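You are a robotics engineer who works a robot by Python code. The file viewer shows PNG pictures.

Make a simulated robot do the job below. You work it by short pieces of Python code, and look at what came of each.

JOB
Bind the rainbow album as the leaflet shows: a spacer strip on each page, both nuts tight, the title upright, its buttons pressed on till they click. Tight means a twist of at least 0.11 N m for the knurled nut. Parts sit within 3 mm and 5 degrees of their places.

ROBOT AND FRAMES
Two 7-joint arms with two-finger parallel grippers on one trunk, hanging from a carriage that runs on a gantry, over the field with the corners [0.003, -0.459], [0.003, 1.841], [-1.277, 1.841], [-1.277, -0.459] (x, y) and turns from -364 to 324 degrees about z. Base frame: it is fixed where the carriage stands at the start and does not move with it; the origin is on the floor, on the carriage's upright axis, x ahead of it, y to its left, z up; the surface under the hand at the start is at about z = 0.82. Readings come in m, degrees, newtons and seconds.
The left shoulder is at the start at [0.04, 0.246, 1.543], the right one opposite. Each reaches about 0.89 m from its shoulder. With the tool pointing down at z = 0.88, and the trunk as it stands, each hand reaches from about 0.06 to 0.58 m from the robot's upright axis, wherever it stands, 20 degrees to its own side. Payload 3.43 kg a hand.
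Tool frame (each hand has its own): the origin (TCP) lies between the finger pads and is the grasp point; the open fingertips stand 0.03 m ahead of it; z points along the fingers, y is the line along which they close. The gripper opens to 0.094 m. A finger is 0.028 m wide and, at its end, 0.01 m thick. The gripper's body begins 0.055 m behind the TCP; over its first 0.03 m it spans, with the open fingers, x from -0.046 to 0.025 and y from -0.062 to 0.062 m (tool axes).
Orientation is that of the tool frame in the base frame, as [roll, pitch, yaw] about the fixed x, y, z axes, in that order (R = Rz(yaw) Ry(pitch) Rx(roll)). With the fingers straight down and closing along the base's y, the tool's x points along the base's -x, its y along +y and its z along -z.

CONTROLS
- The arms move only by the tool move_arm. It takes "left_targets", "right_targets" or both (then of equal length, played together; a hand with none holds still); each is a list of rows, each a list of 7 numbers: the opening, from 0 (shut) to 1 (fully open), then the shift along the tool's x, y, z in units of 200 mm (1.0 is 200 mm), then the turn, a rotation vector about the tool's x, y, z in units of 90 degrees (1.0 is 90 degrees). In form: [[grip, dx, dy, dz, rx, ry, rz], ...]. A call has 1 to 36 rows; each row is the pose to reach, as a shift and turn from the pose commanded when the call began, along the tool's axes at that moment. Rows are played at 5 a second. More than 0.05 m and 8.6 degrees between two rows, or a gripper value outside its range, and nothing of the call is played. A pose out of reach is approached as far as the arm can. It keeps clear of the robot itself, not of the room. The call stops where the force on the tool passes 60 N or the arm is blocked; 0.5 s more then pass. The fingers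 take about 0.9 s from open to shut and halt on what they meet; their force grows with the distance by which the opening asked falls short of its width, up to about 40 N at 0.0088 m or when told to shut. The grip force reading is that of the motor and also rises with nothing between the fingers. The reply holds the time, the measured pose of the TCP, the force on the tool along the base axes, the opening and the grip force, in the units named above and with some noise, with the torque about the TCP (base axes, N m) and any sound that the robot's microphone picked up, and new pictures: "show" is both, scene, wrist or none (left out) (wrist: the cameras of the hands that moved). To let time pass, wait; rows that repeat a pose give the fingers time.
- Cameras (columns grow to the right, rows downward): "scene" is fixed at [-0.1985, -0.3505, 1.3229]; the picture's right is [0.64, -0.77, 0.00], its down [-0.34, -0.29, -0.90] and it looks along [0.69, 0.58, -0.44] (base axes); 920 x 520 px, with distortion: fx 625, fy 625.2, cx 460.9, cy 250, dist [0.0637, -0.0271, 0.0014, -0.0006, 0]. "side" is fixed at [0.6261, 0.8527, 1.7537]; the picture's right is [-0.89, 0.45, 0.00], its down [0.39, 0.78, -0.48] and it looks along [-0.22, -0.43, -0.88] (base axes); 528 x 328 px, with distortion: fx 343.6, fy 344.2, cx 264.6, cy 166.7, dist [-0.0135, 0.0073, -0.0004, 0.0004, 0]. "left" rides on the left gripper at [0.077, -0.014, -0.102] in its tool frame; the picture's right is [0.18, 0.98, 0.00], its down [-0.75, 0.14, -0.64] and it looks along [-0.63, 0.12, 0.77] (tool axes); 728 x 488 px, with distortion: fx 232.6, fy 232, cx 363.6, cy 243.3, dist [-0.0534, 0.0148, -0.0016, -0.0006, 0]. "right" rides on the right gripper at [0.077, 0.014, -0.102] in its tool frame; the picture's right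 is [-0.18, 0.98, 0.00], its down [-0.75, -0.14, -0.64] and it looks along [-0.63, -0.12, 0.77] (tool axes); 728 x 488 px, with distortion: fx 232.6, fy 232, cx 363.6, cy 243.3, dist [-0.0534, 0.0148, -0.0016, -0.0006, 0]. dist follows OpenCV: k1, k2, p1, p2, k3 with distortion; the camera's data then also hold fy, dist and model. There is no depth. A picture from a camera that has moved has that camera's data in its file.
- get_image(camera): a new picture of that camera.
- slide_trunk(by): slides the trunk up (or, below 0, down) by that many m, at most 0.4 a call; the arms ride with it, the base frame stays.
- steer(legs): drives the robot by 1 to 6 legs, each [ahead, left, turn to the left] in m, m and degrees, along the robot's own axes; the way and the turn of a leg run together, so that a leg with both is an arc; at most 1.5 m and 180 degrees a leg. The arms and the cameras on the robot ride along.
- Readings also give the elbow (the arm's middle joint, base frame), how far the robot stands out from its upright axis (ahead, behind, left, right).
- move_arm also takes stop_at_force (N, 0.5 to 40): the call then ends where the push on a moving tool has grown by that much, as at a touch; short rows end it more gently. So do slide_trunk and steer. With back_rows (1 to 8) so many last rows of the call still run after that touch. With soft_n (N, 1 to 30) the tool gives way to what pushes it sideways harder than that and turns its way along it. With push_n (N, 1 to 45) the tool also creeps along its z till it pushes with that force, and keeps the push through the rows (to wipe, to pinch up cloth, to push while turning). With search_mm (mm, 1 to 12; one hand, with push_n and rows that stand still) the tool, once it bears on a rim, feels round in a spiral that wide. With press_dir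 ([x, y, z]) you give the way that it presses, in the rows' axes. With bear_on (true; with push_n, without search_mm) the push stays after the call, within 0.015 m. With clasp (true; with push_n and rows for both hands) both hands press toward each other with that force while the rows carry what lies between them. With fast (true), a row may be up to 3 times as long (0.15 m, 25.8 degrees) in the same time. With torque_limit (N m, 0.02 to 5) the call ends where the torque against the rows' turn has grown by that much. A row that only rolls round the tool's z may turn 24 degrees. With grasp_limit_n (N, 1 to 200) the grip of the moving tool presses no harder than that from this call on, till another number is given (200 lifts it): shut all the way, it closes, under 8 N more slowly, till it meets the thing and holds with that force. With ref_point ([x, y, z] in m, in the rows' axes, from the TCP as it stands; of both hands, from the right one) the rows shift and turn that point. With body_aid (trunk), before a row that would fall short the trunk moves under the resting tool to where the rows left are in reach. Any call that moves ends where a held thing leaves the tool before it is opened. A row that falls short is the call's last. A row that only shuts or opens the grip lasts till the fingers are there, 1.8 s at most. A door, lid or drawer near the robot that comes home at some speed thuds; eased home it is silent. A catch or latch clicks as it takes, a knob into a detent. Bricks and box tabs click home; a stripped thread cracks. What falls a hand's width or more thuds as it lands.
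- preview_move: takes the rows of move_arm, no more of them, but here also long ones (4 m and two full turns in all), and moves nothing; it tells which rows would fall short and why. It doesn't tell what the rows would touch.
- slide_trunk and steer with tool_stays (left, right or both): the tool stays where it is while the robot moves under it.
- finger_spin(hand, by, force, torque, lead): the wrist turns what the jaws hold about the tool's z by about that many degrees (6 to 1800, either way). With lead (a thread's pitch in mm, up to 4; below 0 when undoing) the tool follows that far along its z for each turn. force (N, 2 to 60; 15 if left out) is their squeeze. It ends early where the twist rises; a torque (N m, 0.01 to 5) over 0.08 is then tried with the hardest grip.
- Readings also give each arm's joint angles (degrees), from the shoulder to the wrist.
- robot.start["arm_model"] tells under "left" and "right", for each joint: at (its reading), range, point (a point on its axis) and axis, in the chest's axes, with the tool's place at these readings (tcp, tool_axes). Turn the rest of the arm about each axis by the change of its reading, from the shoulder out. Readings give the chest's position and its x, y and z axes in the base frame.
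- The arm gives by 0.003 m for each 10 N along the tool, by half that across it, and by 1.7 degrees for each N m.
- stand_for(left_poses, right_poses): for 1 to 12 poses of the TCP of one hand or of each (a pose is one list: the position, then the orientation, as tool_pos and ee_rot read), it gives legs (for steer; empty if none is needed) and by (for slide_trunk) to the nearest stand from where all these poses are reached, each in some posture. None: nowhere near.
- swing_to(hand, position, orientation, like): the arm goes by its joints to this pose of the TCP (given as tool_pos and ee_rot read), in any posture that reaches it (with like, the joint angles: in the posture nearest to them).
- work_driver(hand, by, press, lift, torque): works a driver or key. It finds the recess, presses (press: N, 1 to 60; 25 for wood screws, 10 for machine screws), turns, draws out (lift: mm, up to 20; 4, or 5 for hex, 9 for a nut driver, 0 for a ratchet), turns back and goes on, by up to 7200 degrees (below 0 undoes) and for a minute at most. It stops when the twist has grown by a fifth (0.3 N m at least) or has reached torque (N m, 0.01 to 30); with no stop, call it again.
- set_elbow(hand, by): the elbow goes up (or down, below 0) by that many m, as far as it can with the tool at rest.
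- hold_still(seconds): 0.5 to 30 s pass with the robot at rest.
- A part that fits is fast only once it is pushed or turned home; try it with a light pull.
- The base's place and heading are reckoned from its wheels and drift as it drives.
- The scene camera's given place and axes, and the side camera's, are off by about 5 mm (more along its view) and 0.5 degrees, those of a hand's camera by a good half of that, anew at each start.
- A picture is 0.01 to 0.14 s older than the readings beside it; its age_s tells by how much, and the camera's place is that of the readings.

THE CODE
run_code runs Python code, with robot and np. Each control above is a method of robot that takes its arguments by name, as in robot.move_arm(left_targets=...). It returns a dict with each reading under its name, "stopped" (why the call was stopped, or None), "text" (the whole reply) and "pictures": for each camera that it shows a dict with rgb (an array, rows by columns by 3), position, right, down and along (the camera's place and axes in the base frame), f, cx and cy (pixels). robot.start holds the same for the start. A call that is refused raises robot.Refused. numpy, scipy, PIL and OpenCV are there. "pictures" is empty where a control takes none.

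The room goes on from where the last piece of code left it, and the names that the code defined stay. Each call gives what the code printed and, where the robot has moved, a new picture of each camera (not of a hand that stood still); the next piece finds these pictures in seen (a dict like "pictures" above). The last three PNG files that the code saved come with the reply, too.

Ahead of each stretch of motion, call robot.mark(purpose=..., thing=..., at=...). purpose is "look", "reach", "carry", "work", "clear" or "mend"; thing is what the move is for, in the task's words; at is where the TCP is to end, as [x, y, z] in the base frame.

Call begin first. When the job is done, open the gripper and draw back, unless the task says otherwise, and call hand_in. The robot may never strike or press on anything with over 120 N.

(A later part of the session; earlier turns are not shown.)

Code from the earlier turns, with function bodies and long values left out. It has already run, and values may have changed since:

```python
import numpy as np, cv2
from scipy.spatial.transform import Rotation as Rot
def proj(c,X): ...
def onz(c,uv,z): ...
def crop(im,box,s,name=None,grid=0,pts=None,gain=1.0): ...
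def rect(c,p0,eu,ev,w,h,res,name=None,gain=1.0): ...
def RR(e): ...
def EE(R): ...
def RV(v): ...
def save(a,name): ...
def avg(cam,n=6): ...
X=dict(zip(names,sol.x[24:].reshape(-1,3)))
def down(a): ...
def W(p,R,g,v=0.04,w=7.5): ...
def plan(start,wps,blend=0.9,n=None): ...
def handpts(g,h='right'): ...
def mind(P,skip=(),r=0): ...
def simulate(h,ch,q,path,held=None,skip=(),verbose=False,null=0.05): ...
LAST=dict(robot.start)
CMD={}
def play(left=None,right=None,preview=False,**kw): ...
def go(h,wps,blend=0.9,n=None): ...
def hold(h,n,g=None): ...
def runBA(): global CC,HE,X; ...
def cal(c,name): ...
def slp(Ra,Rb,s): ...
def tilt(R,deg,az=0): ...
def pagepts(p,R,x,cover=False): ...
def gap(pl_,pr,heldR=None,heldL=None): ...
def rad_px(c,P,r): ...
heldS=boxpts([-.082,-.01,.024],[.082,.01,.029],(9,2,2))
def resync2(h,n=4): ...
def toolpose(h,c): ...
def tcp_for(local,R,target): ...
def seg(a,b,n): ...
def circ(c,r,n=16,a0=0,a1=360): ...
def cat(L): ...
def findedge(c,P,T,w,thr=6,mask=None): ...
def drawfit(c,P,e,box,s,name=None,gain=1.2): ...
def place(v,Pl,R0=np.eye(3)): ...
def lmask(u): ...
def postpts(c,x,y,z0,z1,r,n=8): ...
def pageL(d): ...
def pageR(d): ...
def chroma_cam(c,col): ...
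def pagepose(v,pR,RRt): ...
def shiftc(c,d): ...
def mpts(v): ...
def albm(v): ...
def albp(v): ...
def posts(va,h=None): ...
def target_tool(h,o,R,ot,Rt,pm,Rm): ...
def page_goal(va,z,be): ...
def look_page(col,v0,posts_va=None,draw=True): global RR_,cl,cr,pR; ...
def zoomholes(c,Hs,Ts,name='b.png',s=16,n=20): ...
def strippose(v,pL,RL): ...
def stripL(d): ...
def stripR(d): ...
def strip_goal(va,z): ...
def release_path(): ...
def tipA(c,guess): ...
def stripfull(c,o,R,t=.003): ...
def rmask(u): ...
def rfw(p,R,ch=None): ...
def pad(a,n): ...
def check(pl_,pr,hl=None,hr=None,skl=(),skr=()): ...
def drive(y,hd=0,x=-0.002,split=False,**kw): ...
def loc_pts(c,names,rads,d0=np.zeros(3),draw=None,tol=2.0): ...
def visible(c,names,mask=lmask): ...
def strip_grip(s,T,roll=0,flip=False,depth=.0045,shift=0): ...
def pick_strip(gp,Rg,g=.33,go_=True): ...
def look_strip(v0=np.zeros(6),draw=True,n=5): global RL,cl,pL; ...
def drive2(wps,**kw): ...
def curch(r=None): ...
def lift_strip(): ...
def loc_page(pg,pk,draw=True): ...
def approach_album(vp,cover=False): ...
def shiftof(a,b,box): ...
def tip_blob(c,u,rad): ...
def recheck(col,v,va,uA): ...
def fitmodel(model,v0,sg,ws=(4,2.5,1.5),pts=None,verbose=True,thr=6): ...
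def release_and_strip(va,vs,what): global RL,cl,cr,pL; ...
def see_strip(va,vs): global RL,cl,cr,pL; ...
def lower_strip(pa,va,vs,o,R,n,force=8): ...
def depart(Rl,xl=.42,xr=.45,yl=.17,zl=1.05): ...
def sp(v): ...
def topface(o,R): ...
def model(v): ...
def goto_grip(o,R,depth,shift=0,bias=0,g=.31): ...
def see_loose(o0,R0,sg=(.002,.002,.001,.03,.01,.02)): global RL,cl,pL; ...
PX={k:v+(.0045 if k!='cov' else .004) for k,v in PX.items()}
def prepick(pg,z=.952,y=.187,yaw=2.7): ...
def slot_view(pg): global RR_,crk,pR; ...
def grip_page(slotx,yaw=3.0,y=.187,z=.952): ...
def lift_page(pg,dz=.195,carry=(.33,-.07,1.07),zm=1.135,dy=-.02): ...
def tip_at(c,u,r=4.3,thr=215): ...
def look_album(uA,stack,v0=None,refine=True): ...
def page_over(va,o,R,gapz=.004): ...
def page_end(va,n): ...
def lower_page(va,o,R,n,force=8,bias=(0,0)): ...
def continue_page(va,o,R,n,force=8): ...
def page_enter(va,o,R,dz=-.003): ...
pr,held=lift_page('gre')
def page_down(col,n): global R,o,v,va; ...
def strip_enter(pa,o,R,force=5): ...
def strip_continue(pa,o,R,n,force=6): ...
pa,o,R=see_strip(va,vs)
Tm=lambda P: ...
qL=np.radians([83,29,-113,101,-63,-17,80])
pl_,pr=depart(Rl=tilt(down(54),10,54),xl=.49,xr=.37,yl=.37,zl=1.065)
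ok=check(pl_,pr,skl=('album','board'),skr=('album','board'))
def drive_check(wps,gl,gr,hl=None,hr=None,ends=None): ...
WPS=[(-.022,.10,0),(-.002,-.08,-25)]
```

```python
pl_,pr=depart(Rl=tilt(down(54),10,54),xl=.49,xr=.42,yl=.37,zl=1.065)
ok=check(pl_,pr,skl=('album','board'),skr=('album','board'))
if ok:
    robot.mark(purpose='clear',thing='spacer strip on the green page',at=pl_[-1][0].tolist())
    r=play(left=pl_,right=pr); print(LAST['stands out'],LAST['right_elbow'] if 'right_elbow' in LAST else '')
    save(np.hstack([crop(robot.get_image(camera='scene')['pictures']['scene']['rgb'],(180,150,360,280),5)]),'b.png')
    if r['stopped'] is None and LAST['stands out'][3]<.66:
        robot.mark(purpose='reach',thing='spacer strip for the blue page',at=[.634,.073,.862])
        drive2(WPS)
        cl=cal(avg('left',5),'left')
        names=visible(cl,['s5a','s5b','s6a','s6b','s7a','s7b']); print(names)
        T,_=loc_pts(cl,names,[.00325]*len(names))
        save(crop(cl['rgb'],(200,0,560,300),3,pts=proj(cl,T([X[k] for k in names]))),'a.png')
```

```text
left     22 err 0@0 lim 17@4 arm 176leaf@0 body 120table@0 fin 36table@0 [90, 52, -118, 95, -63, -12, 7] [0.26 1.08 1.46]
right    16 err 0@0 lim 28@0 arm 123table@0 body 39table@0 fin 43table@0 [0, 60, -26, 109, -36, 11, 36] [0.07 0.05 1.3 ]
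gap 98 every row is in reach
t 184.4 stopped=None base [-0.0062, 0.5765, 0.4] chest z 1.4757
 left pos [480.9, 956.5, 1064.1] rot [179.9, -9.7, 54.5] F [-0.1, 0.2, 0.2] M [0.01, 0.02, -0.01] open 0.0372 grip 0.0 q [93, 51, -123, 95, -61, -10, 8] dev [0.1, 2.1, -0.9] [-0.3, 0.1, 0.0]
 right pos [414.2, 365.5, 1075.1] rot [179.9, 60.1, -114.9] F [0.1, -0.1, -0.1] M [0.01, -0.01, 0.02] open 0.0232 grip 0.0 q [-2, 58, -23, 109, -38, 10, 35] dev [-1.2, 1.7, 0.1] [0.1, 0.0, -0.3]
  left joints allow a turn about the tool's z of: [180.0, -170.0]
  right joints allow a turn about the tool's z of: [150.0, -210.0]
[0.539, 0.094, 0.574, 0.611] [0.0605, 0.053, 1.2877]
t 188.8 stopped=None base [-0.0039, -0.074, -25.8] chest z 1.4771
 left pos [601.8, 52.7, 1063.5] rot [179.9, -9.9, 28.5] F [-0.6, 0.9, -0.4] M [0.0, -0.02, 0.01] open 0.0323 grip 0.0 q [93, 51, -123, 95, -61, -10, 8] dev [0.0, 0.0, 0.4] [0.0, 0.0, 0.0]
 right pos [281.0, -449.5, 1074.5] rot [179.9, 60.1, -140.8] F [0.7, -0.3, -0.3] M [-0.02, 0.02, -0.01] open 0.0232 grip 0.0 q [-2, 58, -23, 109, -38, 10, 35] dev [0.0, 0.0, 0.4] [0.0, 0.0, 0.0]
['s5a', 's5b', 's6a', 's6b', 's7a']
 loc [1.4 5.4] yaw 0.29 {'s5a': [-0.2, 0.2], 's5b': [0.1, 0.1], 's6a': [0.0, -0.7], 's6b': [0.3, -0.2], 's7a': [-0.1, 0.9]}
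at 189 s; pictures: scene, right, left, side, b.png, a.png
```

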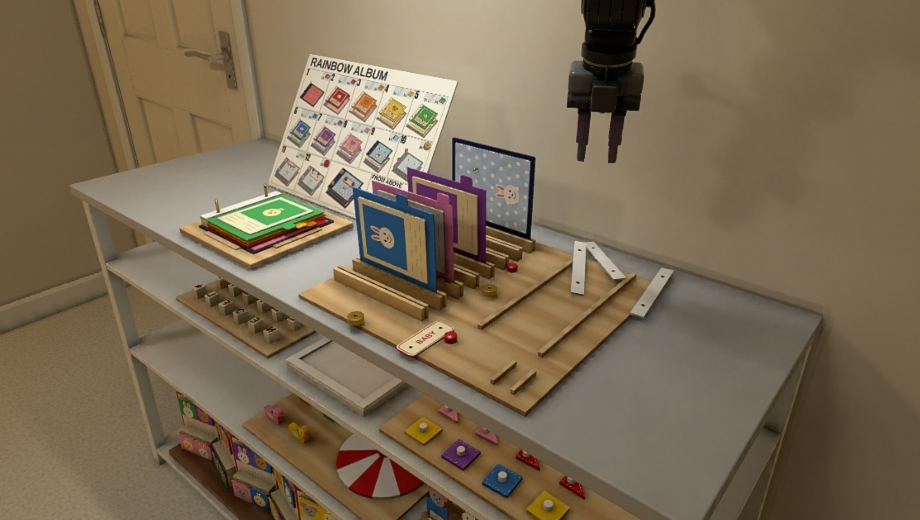

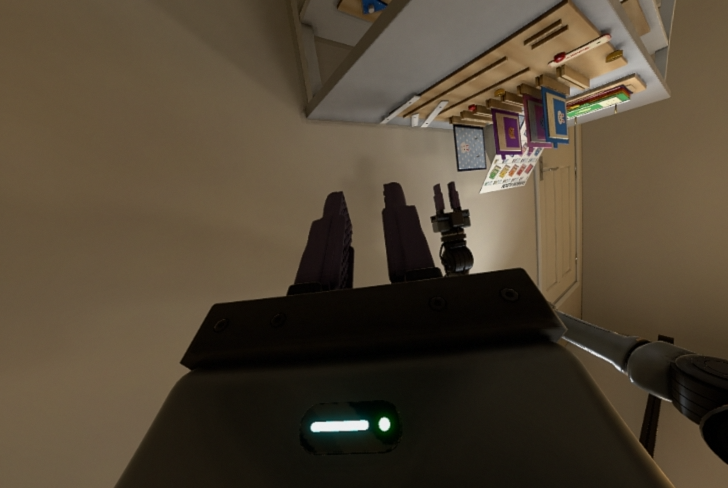

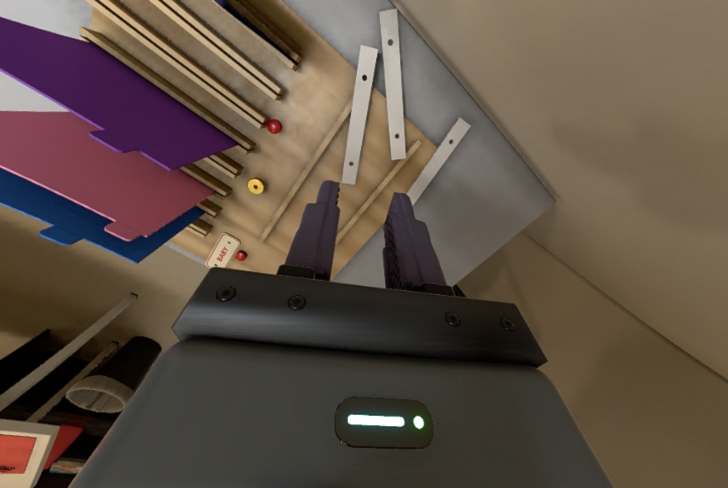

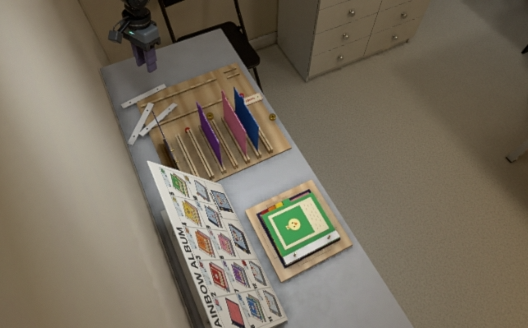

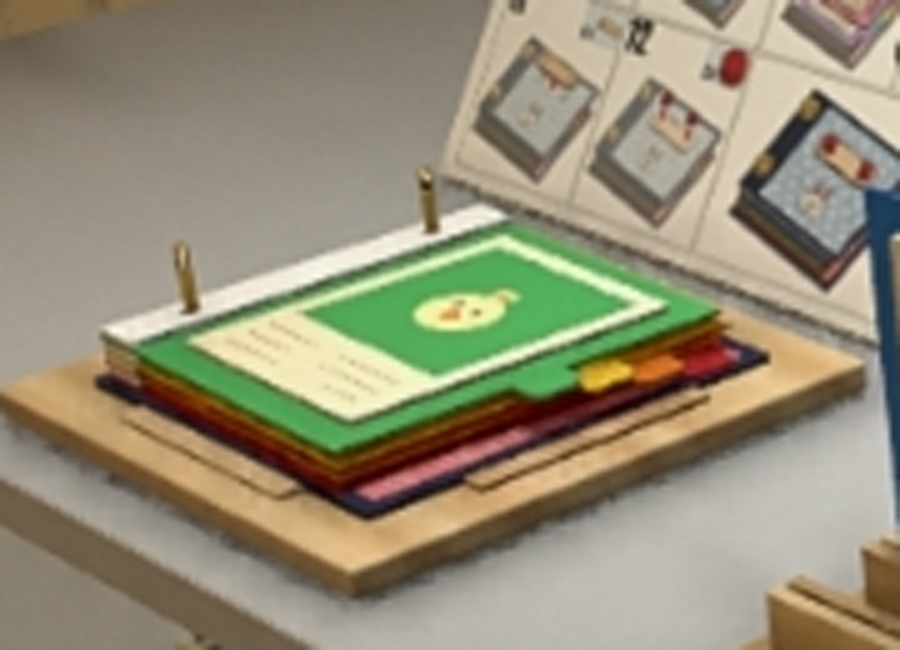

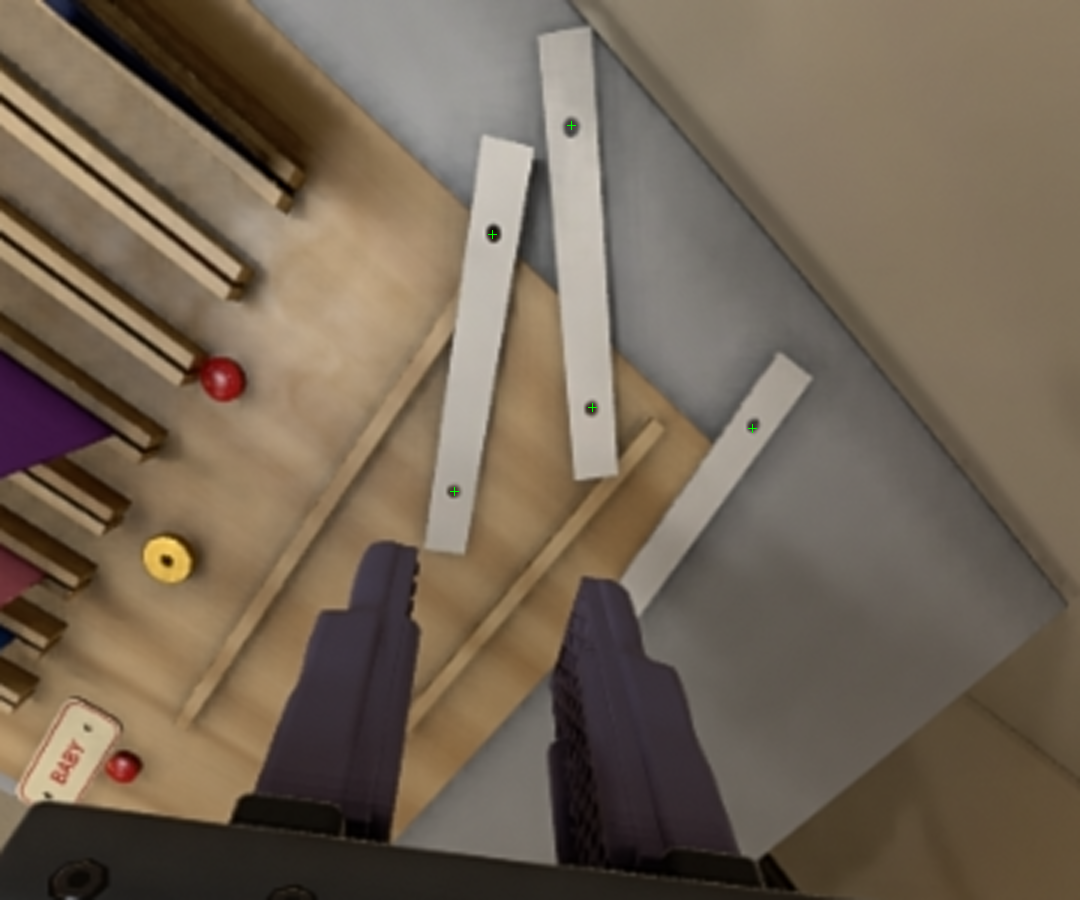

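```python
print('table back edge',np.round(onz(cl,np.array([[200+590/3,20/3],[200+1065/3,600/3]]),.82),3))
print('wall foot',np.round(onz(cl,np.array([[200+600/3,10/3],[200+1075/3,585/3]]),.82),3))
gp,Rg=strip_grip('s5',T,7,False,depth=0.030)
o0=gp; R0=Rg@np.diag([1,-1,-1.])
def see_loose2(o0,R0,sg=(.002,.002,.001,.05,.01,.02)):
    def sp(v): return o0+v[:3],R0@Rot.from_rotvec(v[3:6]).as_matrix()
    def model(v): return [(cl,*topface(*sp(v)),lmask)]
    vv,E=fitmodel(model,np.zeros(6),sg,ws=(3,2,1.5),thr=4); o,R=sp(vv); print(np.round(o*1000,1),np.round(EE(R),1)); return o,R
o5,R5=see_loose2(o0,R0)
def foot(o,R,shift,g,z=.8345,sc=.00025):
    org=o+R[:,0]*.1+R[:,1]*.06; org=np.r_[org[:2],z]; ex=-np.r_[R[:2,1],0]; ex/=np.linalg.norm(ex); ey=-np.r_[R[:2,0],0]; ey/=np.linalg.norm(ey)
    im=rect(cl,org,ex,ey,.12,.2,sc,gain=1.3).copy()
    for sg in (1,-1):
        Q=np.array([[shift-.014,sg*g*.047,0],[shift+.014,sg*g*.047,0],[shift+.014,sg*(g*.047+.010),0],[shift-.014,sg*(g*.047+.010),0]])@R.T+o
        cv2.polylines(im,[np.c_[(Q-org)@ex/sc,(Q-org)@ey/sc].round().astype(np.int32)],True,(0,255,0),1)
    return im
save(np.hstack([foot(o5,R5,s,.29) for s in (0,-.018,-.028)]),'a.png')
```

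```text
table back edge [[ 0.756  0.121  0.82 ]
 [ 0.753 -0.249  0.82 ]]
wall foot [[ 0.76   0.12   0.82 ]
 [ 0.762 -0.245  0.82 ]]
 edges [68] of [74] median px 0.13
[631.7  81.3 836.2] [ 4.7 -3.9 28.4]
at 189 s; pictures: a.png
```

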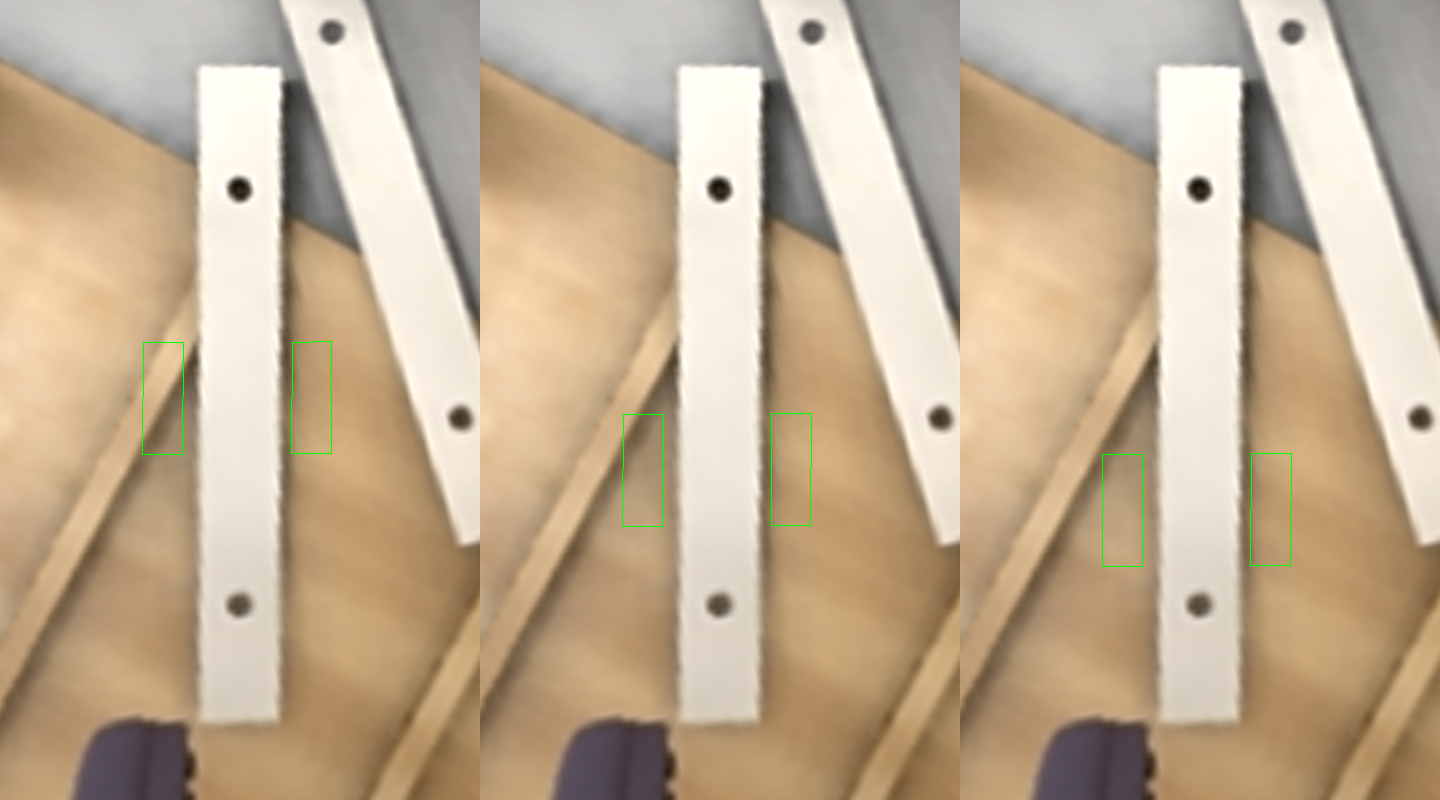

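```python
def setroll(R,roll):
    e=EE(R); return RR([roll,e[1],e[2]])
R5r=setroll(R5,3.5); Rg=R5r@np.diag([1,-1,-1.]); gp=o5+R5r[:,0]*-.024+R5r[:,2]*(.030-.0045); up=-Rg[:,2]
p1=go('left',[W(gp+up*.07,Rg,.30),W(gp+up*.018,Rg,.30,v=.025)],blend=.7)
if check(p1+[(gp,Rg,.3)],None,skl=('tray','table')):
    play(left=p1); o5,R5=see_loose(o5,setroll(R5,7))
```

```text
left     9 err 0@0 lim 25@0 arm 85cov@8 body 54cov@8 fin 68slots@8 [61, 34, -112, 51, -48, -2, -12] [0.44 0.17 1.32]
gap 483 every row is in reach
t 191.1 stopped=None base [-0.0039, -0.0745, -25.9] chest z 1.4771
 left pos [607.1, 63.3, 878.9] rot [-176.5, -3.7, 28.4] F [-0.9, 1.0, -0.1] M [-0.01, 0.02, -0.03] open 0.0281 grip 0.0 q [68, 34, -123, 58, -45, 2, -4] dev [-2.2, -2.9, 1.0] [-0.1, 0.2, -0.0]
  left joints allow a turn about the tool's z of: [180.0, -360.0]
 edges [57] of [74] median px 0.14
 strip [632.1  79.1 836.5] [ 5.3 -3.9 28.5] in tool [25.1  0.8 42.8]
at 191 s; pictures: scene, left, side, a.png
```

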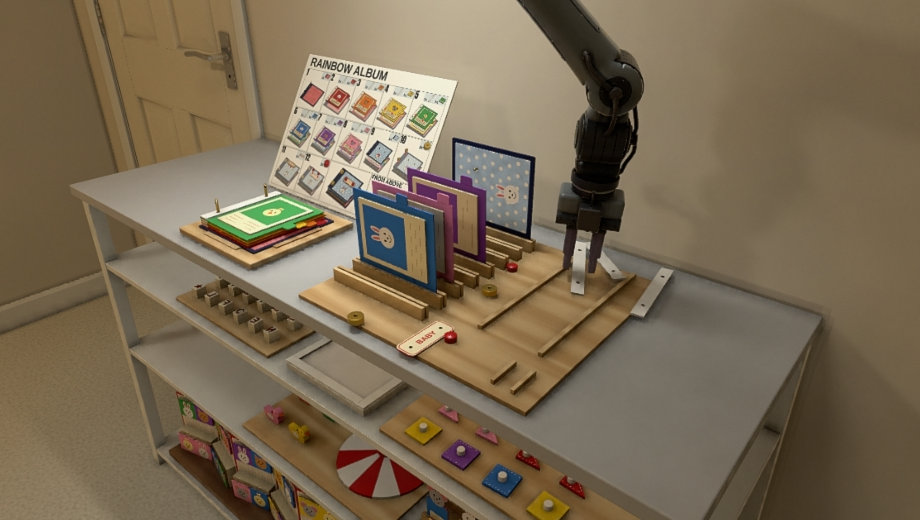

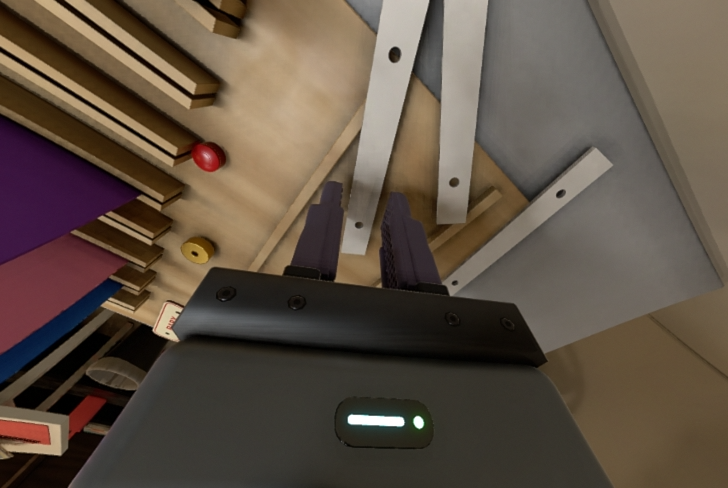

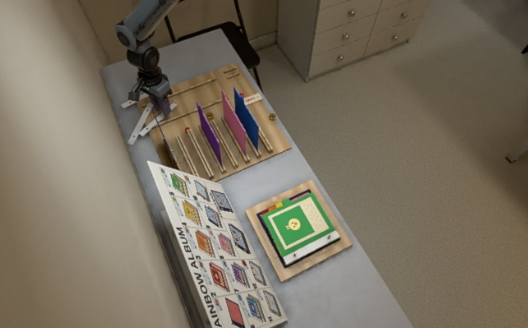

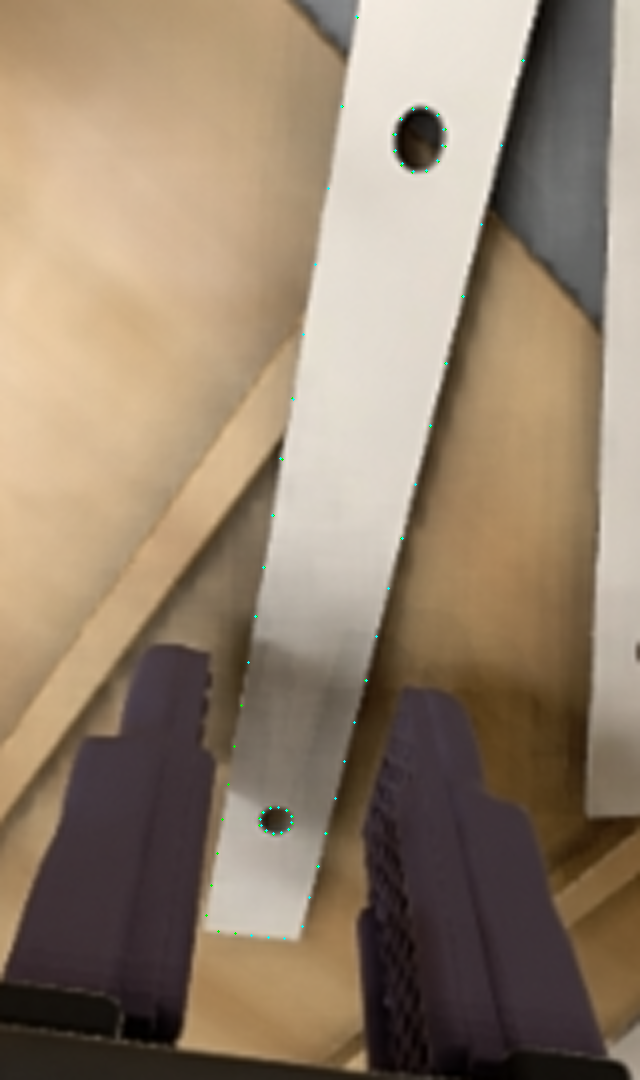

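```python
cl_h5=cl
r=goto_grip(o5,setroll(R5,3.8),.0046,shift=-.024,g=.30)
r=play(left=hold('left',1,.12),grasp_limit_n=18)
print(r['left_opening'])
if r['left_opening']>.017: vs=look_strip(np.array([.024,-.0006,0,0,0,0]))
```

```text
t 192.7 stopped=stopped in row 4 (left hand): the force on the tool changed by as much as was asked; the commanded pose now lies on the row's line, as far along as the tool got base [-0.0039, -0.0745, -25.9] chest z 1.4771
 left pos [609.2, 64.9, 863.5] rot [-176.2, -4.1, 28.5] F [-0.4, 0.2, 0.3] M [0.02, 0.03, 0.01] open 0.0281 grip 0.1 q [66, 32, -123, 54, -44, 3, -5] dev [-2.2, -1.8, 3.1] [-0.0, 0.0, 0.1]
  left joints allow a turn about the tool's z of: [180.0, -360.0]
  stopped in row 4 (left hand): the force on the tool changed by as much as was asked; the commanded pose now lies on the row's line, as far along as the tool got
t 193.7 stopped=None base [-0.0039, -0.0745, -25.8] chest z 1.4771
 left pos [609.2, 65.0, 863.5] rot [-176.3, -4.1, 28.5] F [0.4, 0.2, 0.4] M [-0.04, -0.01, 0.0] open 0.0190 grip 15.1 q [66, 32, -123, 54, -44, 3, -5] dev [0.0, 0.1, 0.0] [-0.1, -0.0, -0.0]
  left_mean force: [0.09, 0.08, 0.15]
  right_mean force: [0.05, -0.18, 0.03]
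  left joints allow a turn about the tool's z of: [180.0, -360.0]
0.019
 edges [56] of [69] median px 0.14
 strip in hand [23.5 -0.5  2.3] [-1.44 -0.61  0.37]
at 194 s; pictures: scene, left, side, a.png
```

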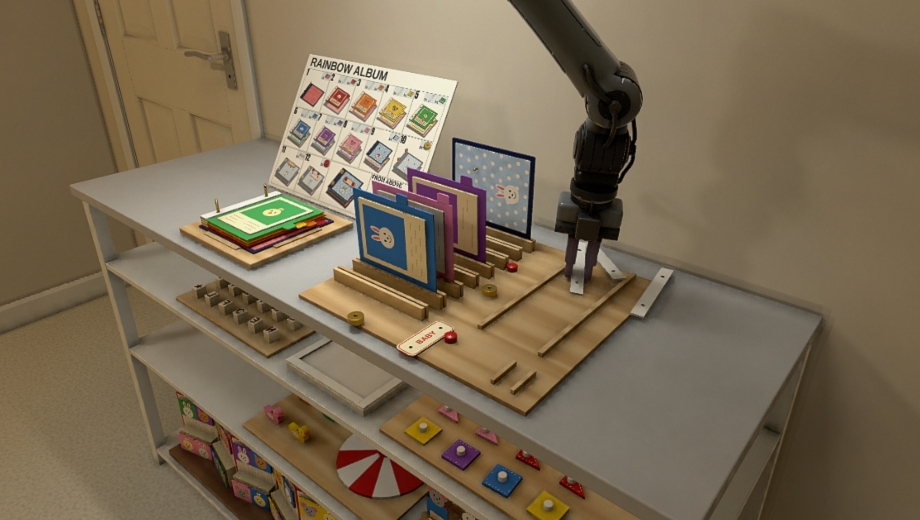

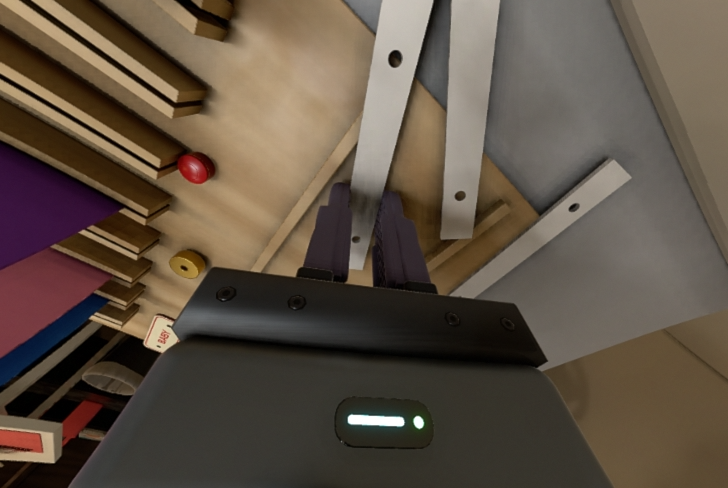

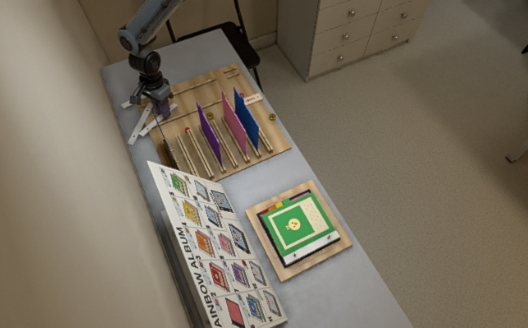

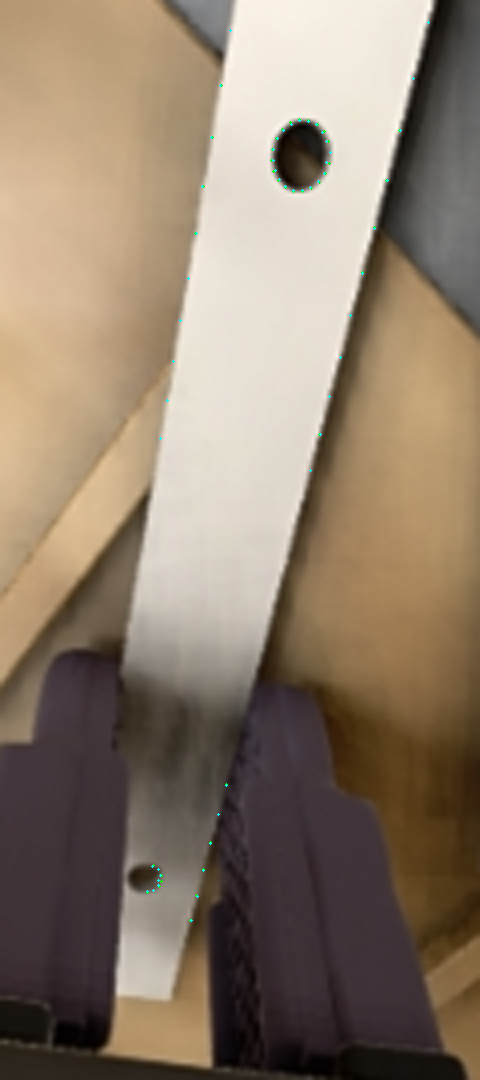

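```python
heldS0=heldS.copy() if 'heldS0' not in globals() else heldS0
heldS=heldS0+[vs[0],0,0]
p0,R0=CMD['left']['p'],CMD['left']['R']
robot.mark(purpose='carry',thing='spacer strip for the blue page',at=rfw([.405,.17,1.05],np.eye(3))[0].tolist())
r=play(left=plan(W(p0,R0,.12),[W(p0+[-.004,-.002,.028],R0,.12,v=.012)],blend=.3))
vs=look_strip(vs)
```

```text
t 194.9 stopped=None base [-0.0039, -0.0745, -25.9] chest z 1.4771
 left pos [607.0, 63.6, 891.0] rot [-176.3, -4.1, 28.5] F [-0.1, -0.3, -0.4] M [0.02, -0.01, 0.0] open 0.0190 grip 14.9 q [70, 36, -122, 62, -47, 0, -3] dev [1.8, 0.7, -0.5] [-0.1, -0.0, -0.0]
  left joints allow a turn about the tool's z of: [180.0, -360.0]
 edges [56] of [69] median px 0.12
 strip in hand [23.5 -0.5  2.5] [-3.21 -0.73  0.32]
at 195 s; pictures: scene, left, side, a.png
```

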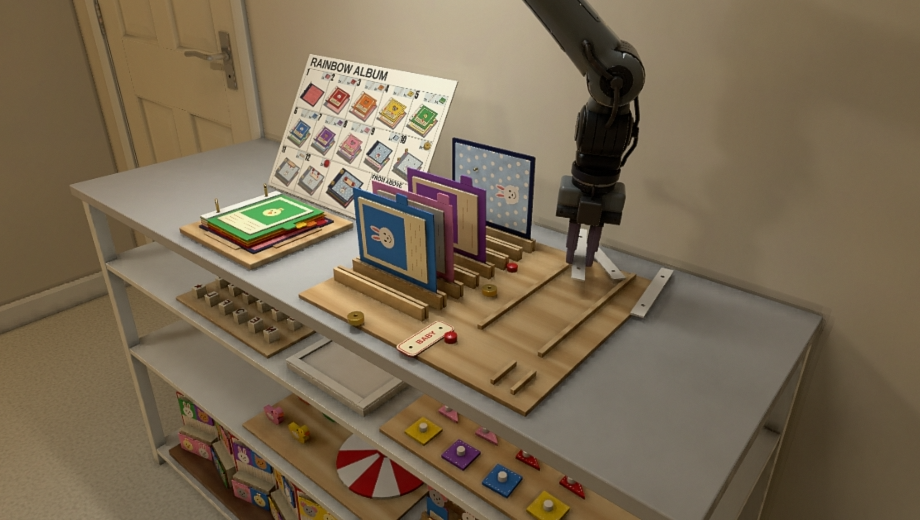

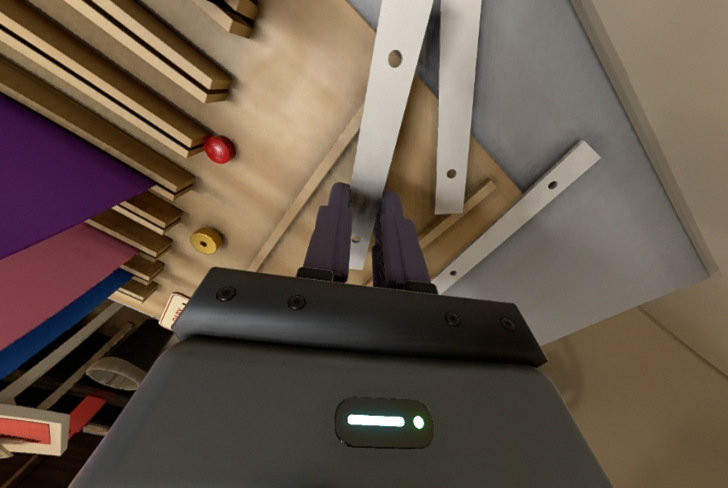

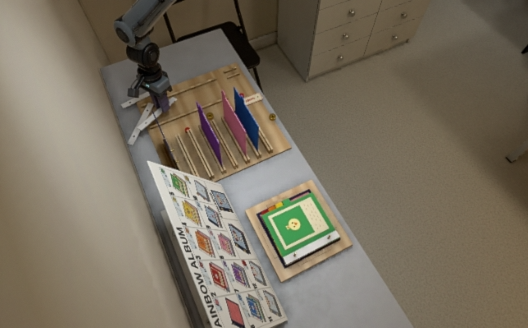

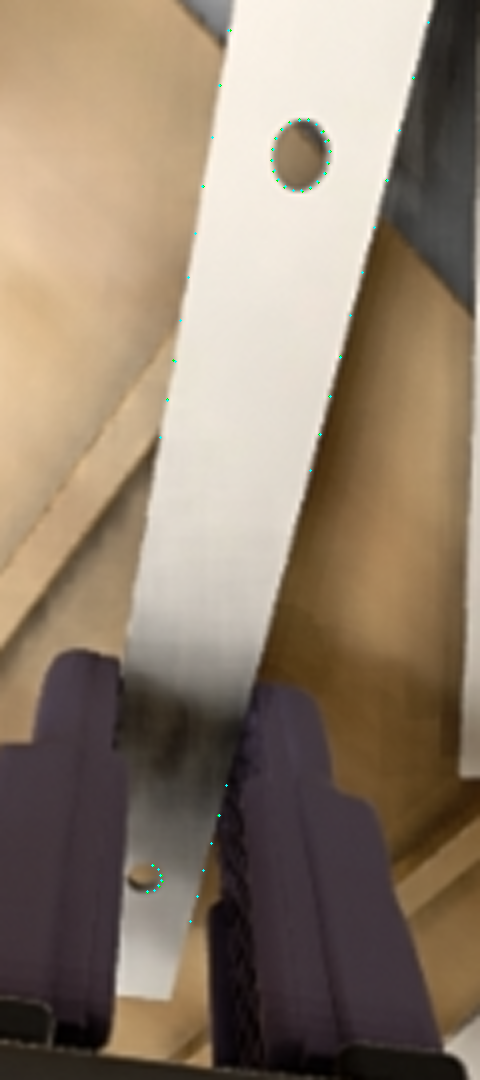

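```python
save(crop(cl['rgb'],(560,220,728,420),5,grid=20,gain=2.0),'a.png')
for u in [(645,306),(690,342),(720,366)]:
    P=onz(cl,np.array(u,float),0.)[0]; d=P-cl['position']; print(u,np.round(P,2),'x at y=-.89:',round(cl['position'][0]+d[0]/d[1]*(-.89-cl['position'][1]),3))
def lift_strip2():
    p0,R0=CMD['left']['p'],CMD['left']['R']; pe,Re=rfw([.405,.17,1.05],tilt(down(180),6))
    az0=EE(R0)[2]; hd=LAST['robot x, y, heading'][2]; az1=180+hd
    return plan(W(p0,R0,0),[W(p0+[-.02,-.01,.05],R0,0,v=.025),W(np.r_[.45*p0[:2]+.55*pe[:2]+[0,-.02],1.035],down(az0+.45*(az1-az0)),0),W(pe,Re,0)])
path=lift_strip2(); ok=check(path,None,heldS,skl=('tray','table')); print(ok,len(path))
WPS=[(-.023,.012,0),(-.002,.12,25)]
print(drive_check(WPS,0.2,.25,hl=heldS,ends={'left':path[-1][:2],'right':(CMD['right']['p'],CMD['right']['R'])}))
```

```text
(645, 306) [ 0.88 -1.96  0.  ] x at y=-.89: 0.768
(690, 342) [ 0.95 -2.62 -0.  ] x at y=-.89: 0.768
(720, 366) [ 1.   -3.13  0.  ] x at y=-.89: 0.766
left     22 err 0@0 lim 12@21 arm 115cov@0 body 56cov@0 fin 92slots@0 held 67cov@3 [77, 39, -104, 111, -70, -23, 160] [0.47 0.18 1.4 ]
gap 299 every row is in reach
True 22
{'left': (30, 'blu'), 'right': (81, 'pin')}
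at 195 s; pictures: scene, side, a.png
```

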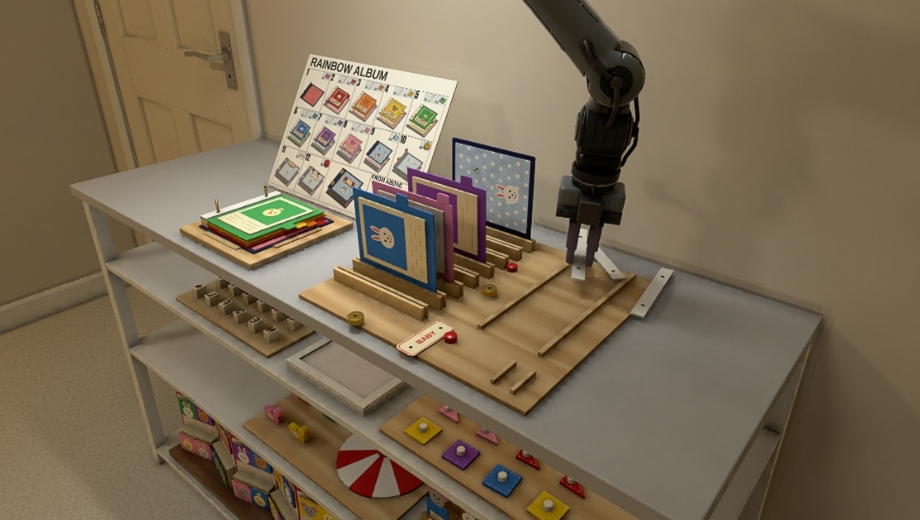

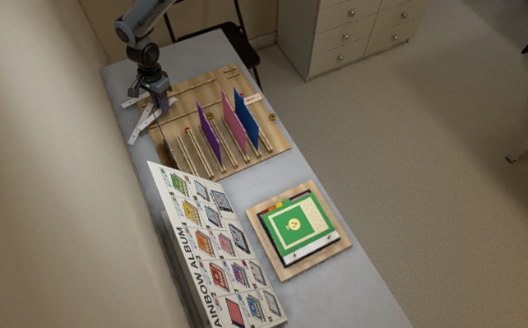

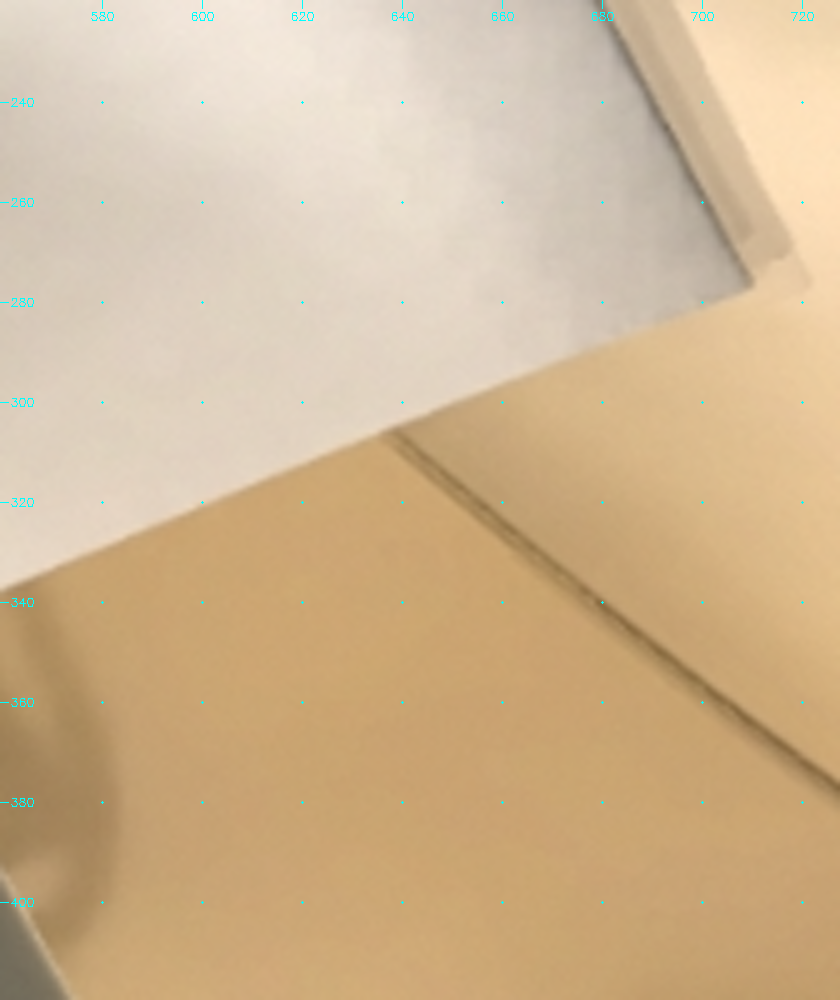

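```python
src=open('mot.py').read(); i=src.index('def envd2'); j=src.index('def mind')
exec(src[i:j].replace("'wall':boxd(P,[.8,-1,0]","'wall':boxd(P,[.755,-1,0]").replace("[.268,-.35,.78]","[.268,-.25,.78]"),globals())
r=play(left=path); vs=look_strip(vs)
if r['stopped'] is None and abs(vs[0]-.0235)<.002 and LAST['left_opening']>.017 and vs[2]<.0032:
    robot.mark(purpose='reach',thing='blue page',at=[PX['blu'],.187,.952])
    drive2(WPS)
    pk=prepick('blu'); slot_view('blu')
```

```text
t 199.6 stopped=None base [-0.0039, -0.0745, -25.8] chest z 1.4772
 left pos [435.7, -90.0, 1049.1] rot [179.8, 5.9, 154.2] F [1.1, 0.4, 0.3] M [0.01, 0.04, -0.03] open 0.0190 grip 14.8 q [70, 40, -96, 110, -76, -26, 158] dev [0.6, 3.0, -0.9] [0.2, 0.0, -0.2]
  left joints allow a turn about the tool's z of: [340.0, -10.0]
 edges [52] of [69] median px 0.11
 strip in hand [23.5 -0.5  2.8] [-0.48 -0.98  0.44]
t 203.0 stopped=None base [0.0011, 0.116, 24.1] chest z 1.4765
 left pos [296.5, 442.0, 1049.6] rot [179.9, 5.9, -155.8] F [0.9, 0.0, 0.5] M [-0.02, -0.02, 0.04] open 0.0190 grip 14.6 q [70, 40, -96, 110, -75, -26, 158] dev [0.0, 0.0, 0.4] [0.0, 0.0, 0.0]
 right pos [471.5, 93.7, 1073.8] rot [179.9, 60.1, -90.6] F [0.5, -0.3, -0.1] M [-0.01, -0.02, 0.0] open 0.0232 grip 0.0 q [-2, 58, -23, 109, -38, 10, 35] dev [0.0, 0.0, 0.4] [0.0, 0.0, 0.0]
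right    7 err 0@0 lim 35@0 arm 166blu@6 body 83pin@6 fin 10blu@6 [-2, 47, -35, 101, -34, 6, 21] [ 0.25 -0.3   1.23]
gap 259 every row is in reach
t 204.7 stopped=None base [0.0011, 0.1162, 24.1] chest z 1.4765
 right pos [400.1, 140.3, 980.3] rot [179.9, 60.3, -87.4] F [0.2, 0.2, -0.4] M [0.02, -0.02, -0.01] open 0.0232 grip 0.0 q [-3, 47, -33, 101, -34, 6, 21] dev [-0.6, 0.9, 0.8] [0.3, 0.1, -0.0]
  right joints allow a turn about the tool's z of: [170.0, -210.0]
centre x 0.3995 tool x 0.3988097494929742
at 205 s; pictures: scene, right, left, side, a.png
```

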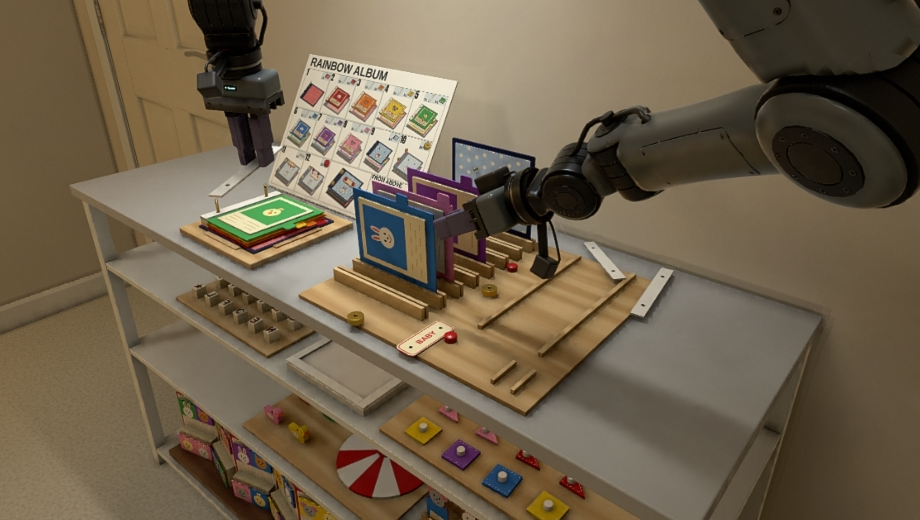

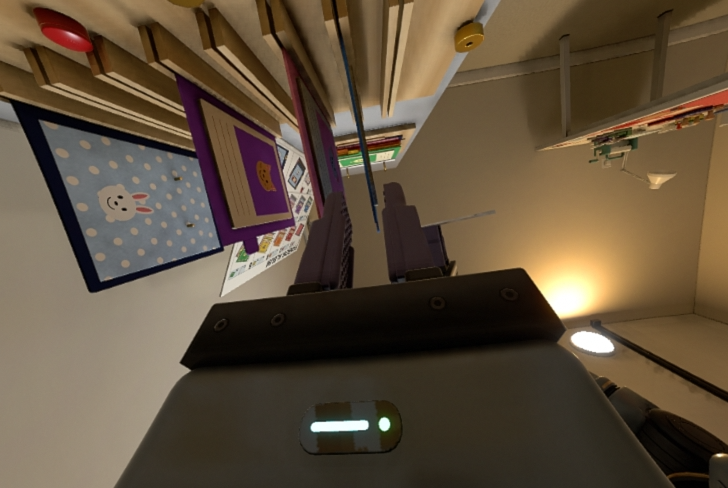

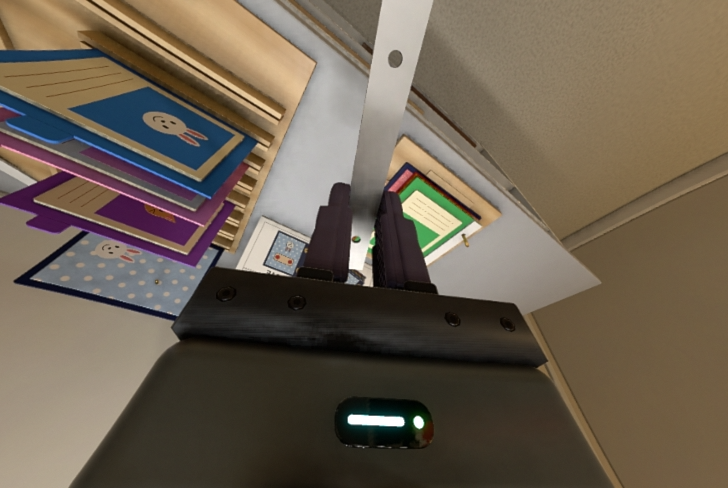

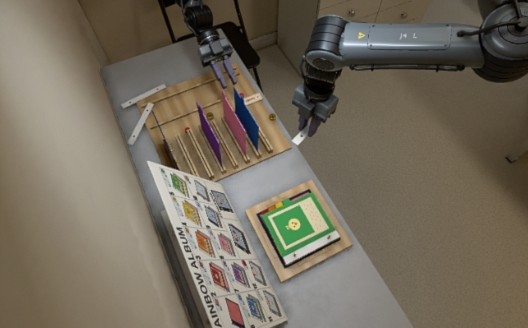

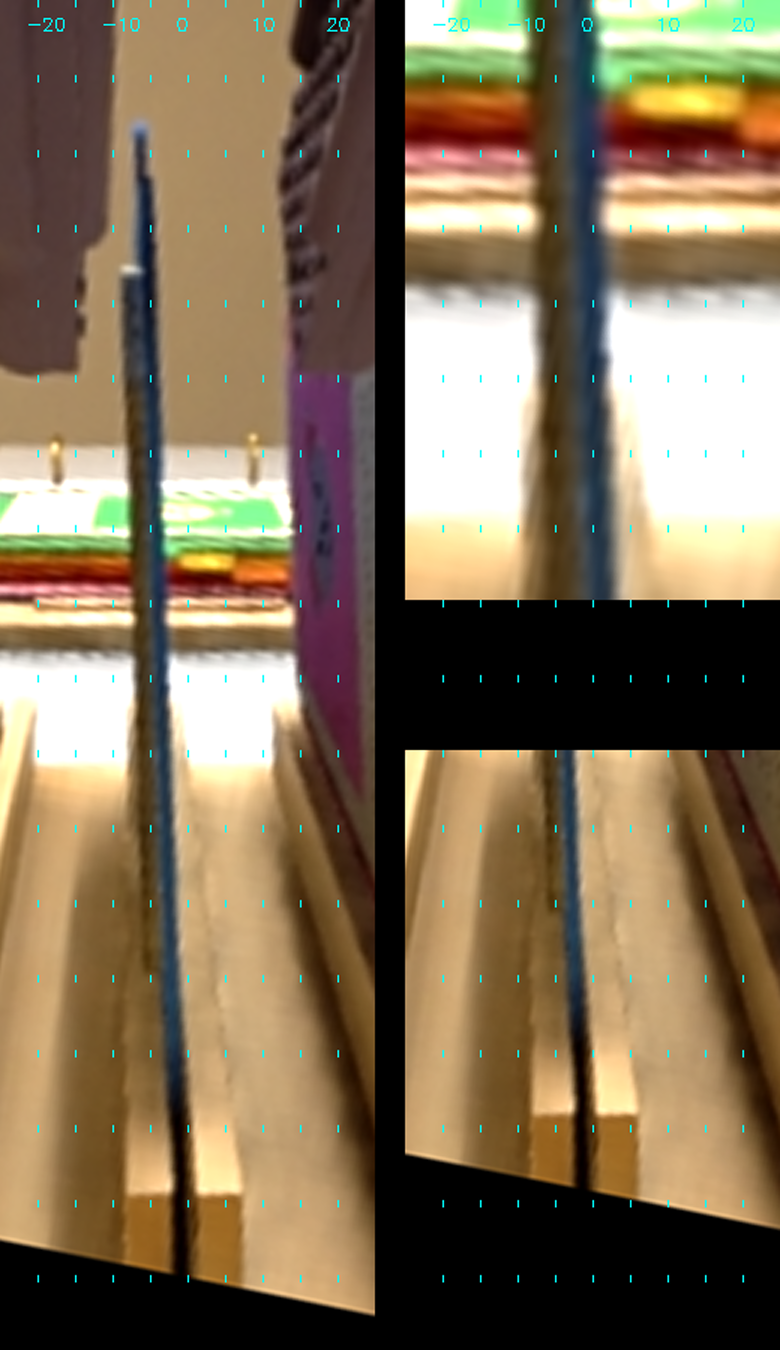

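```python
def fetch_page(pg,off,**kw):
    global held
    r=grip_page(PX[pg]+off)
    if r['stopped'] or not .004<r['right_opening']<.0075 or abs(r['right_ft_force'][0])>4: print('look first'); return False
    pr,held=lift_page(pg,**kw); ok=check(None,pr,heldS,held,skr=('slots','tray','table')); print(ok,len(pr))
    if not ok: return False
    robot.mark(purpose='carry',thing=NAME[pg],at=[.323,.570,.885])
    r=play(right=pr)
    if r['stopped'] is None and r['right_opening']>.004:
        drive2([(-.002,.58,0)]); return True
    return False
NAME=dict(blu='blue page',pur='purple page',pin='pink page',cov='front cover')
done=fetch_page('blu',-.0011,dz=.14,zm=1.10,dy=-.03)
```

```text
t 206.6 stopped=None base [0.0011, 0.1162, 24.1] chest z 1.4765
 right pos [399.3, 187.6, 952.4] rot [-179.6, 59.9, -86.5] F [-0.5, 0.5, 0.4] M [-0.03, -0.01, 0.06] open 0.0052 grip 39.9 q [2, 39, -38, 94, -35, 3, 17] dev [-0.2, 0.7, -0.2] [-0.1, -0.2, 0.2]
  right joints allow a turn about the tool's z of: [180.0, -210.0]
right    21 err 0@0 lim 25@6 arm 118pin@0 body 35pin@0 fin 19pin@0 held 32pin@0 [-36, 18, -25, 115, 0, 14, 82] [ 0.02 -0.24  1.2 ]
gap 74 every row is in reach
True 21
t 211.2 stopped=None base [0.0011, 0.1162, 24.1] chest z 1.4765
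 right pos [328.5, 190.8, 1071.6] rot [90.7, 6.7, 144.2] F [-0.3, -0.4, 0.5] M [-0.03, 0.01, -0.04] open 0.0052 grip 40.2 q [-38, 13, -20, 115, -6, 14, 79] dev [-0.8, -0.7, 1.6] [-0.1, -0.1, -0.3]
  right joints allow a turn about the tool's z of: [100.0, -270.0]
t 214.2 stopped=None base [-0.0026, 0.5905, 0.1] chest z 1.4771
 left pos [402.3, 760.2, 1049.5] rot [179.8, 5.9, 179.5] F [-0.2, 0.4, 0.4] M [0.02, -0.01, -0.03] open 0.0190 grip 15.1 q [70, 40, -96, 110, -76, -26, 158] dev [0.0, 0.0, 0.4] [0.0, 0.0, 0.0]
 right pos [327.6, 518.3, 1070.3] rot [90.6, 6.9, 119.7] F [0.2, 0.3, 0.4] M [0.0, 0.05, 0.02] open 0.0052 grip 40.0 q [-38, 13, -20, 115, -6, 14, 79] dev [0.0, 0.0, 0.4] [0.0, 0.0, 0.0]
at 214 s; pictures: scene, right, left, side
```

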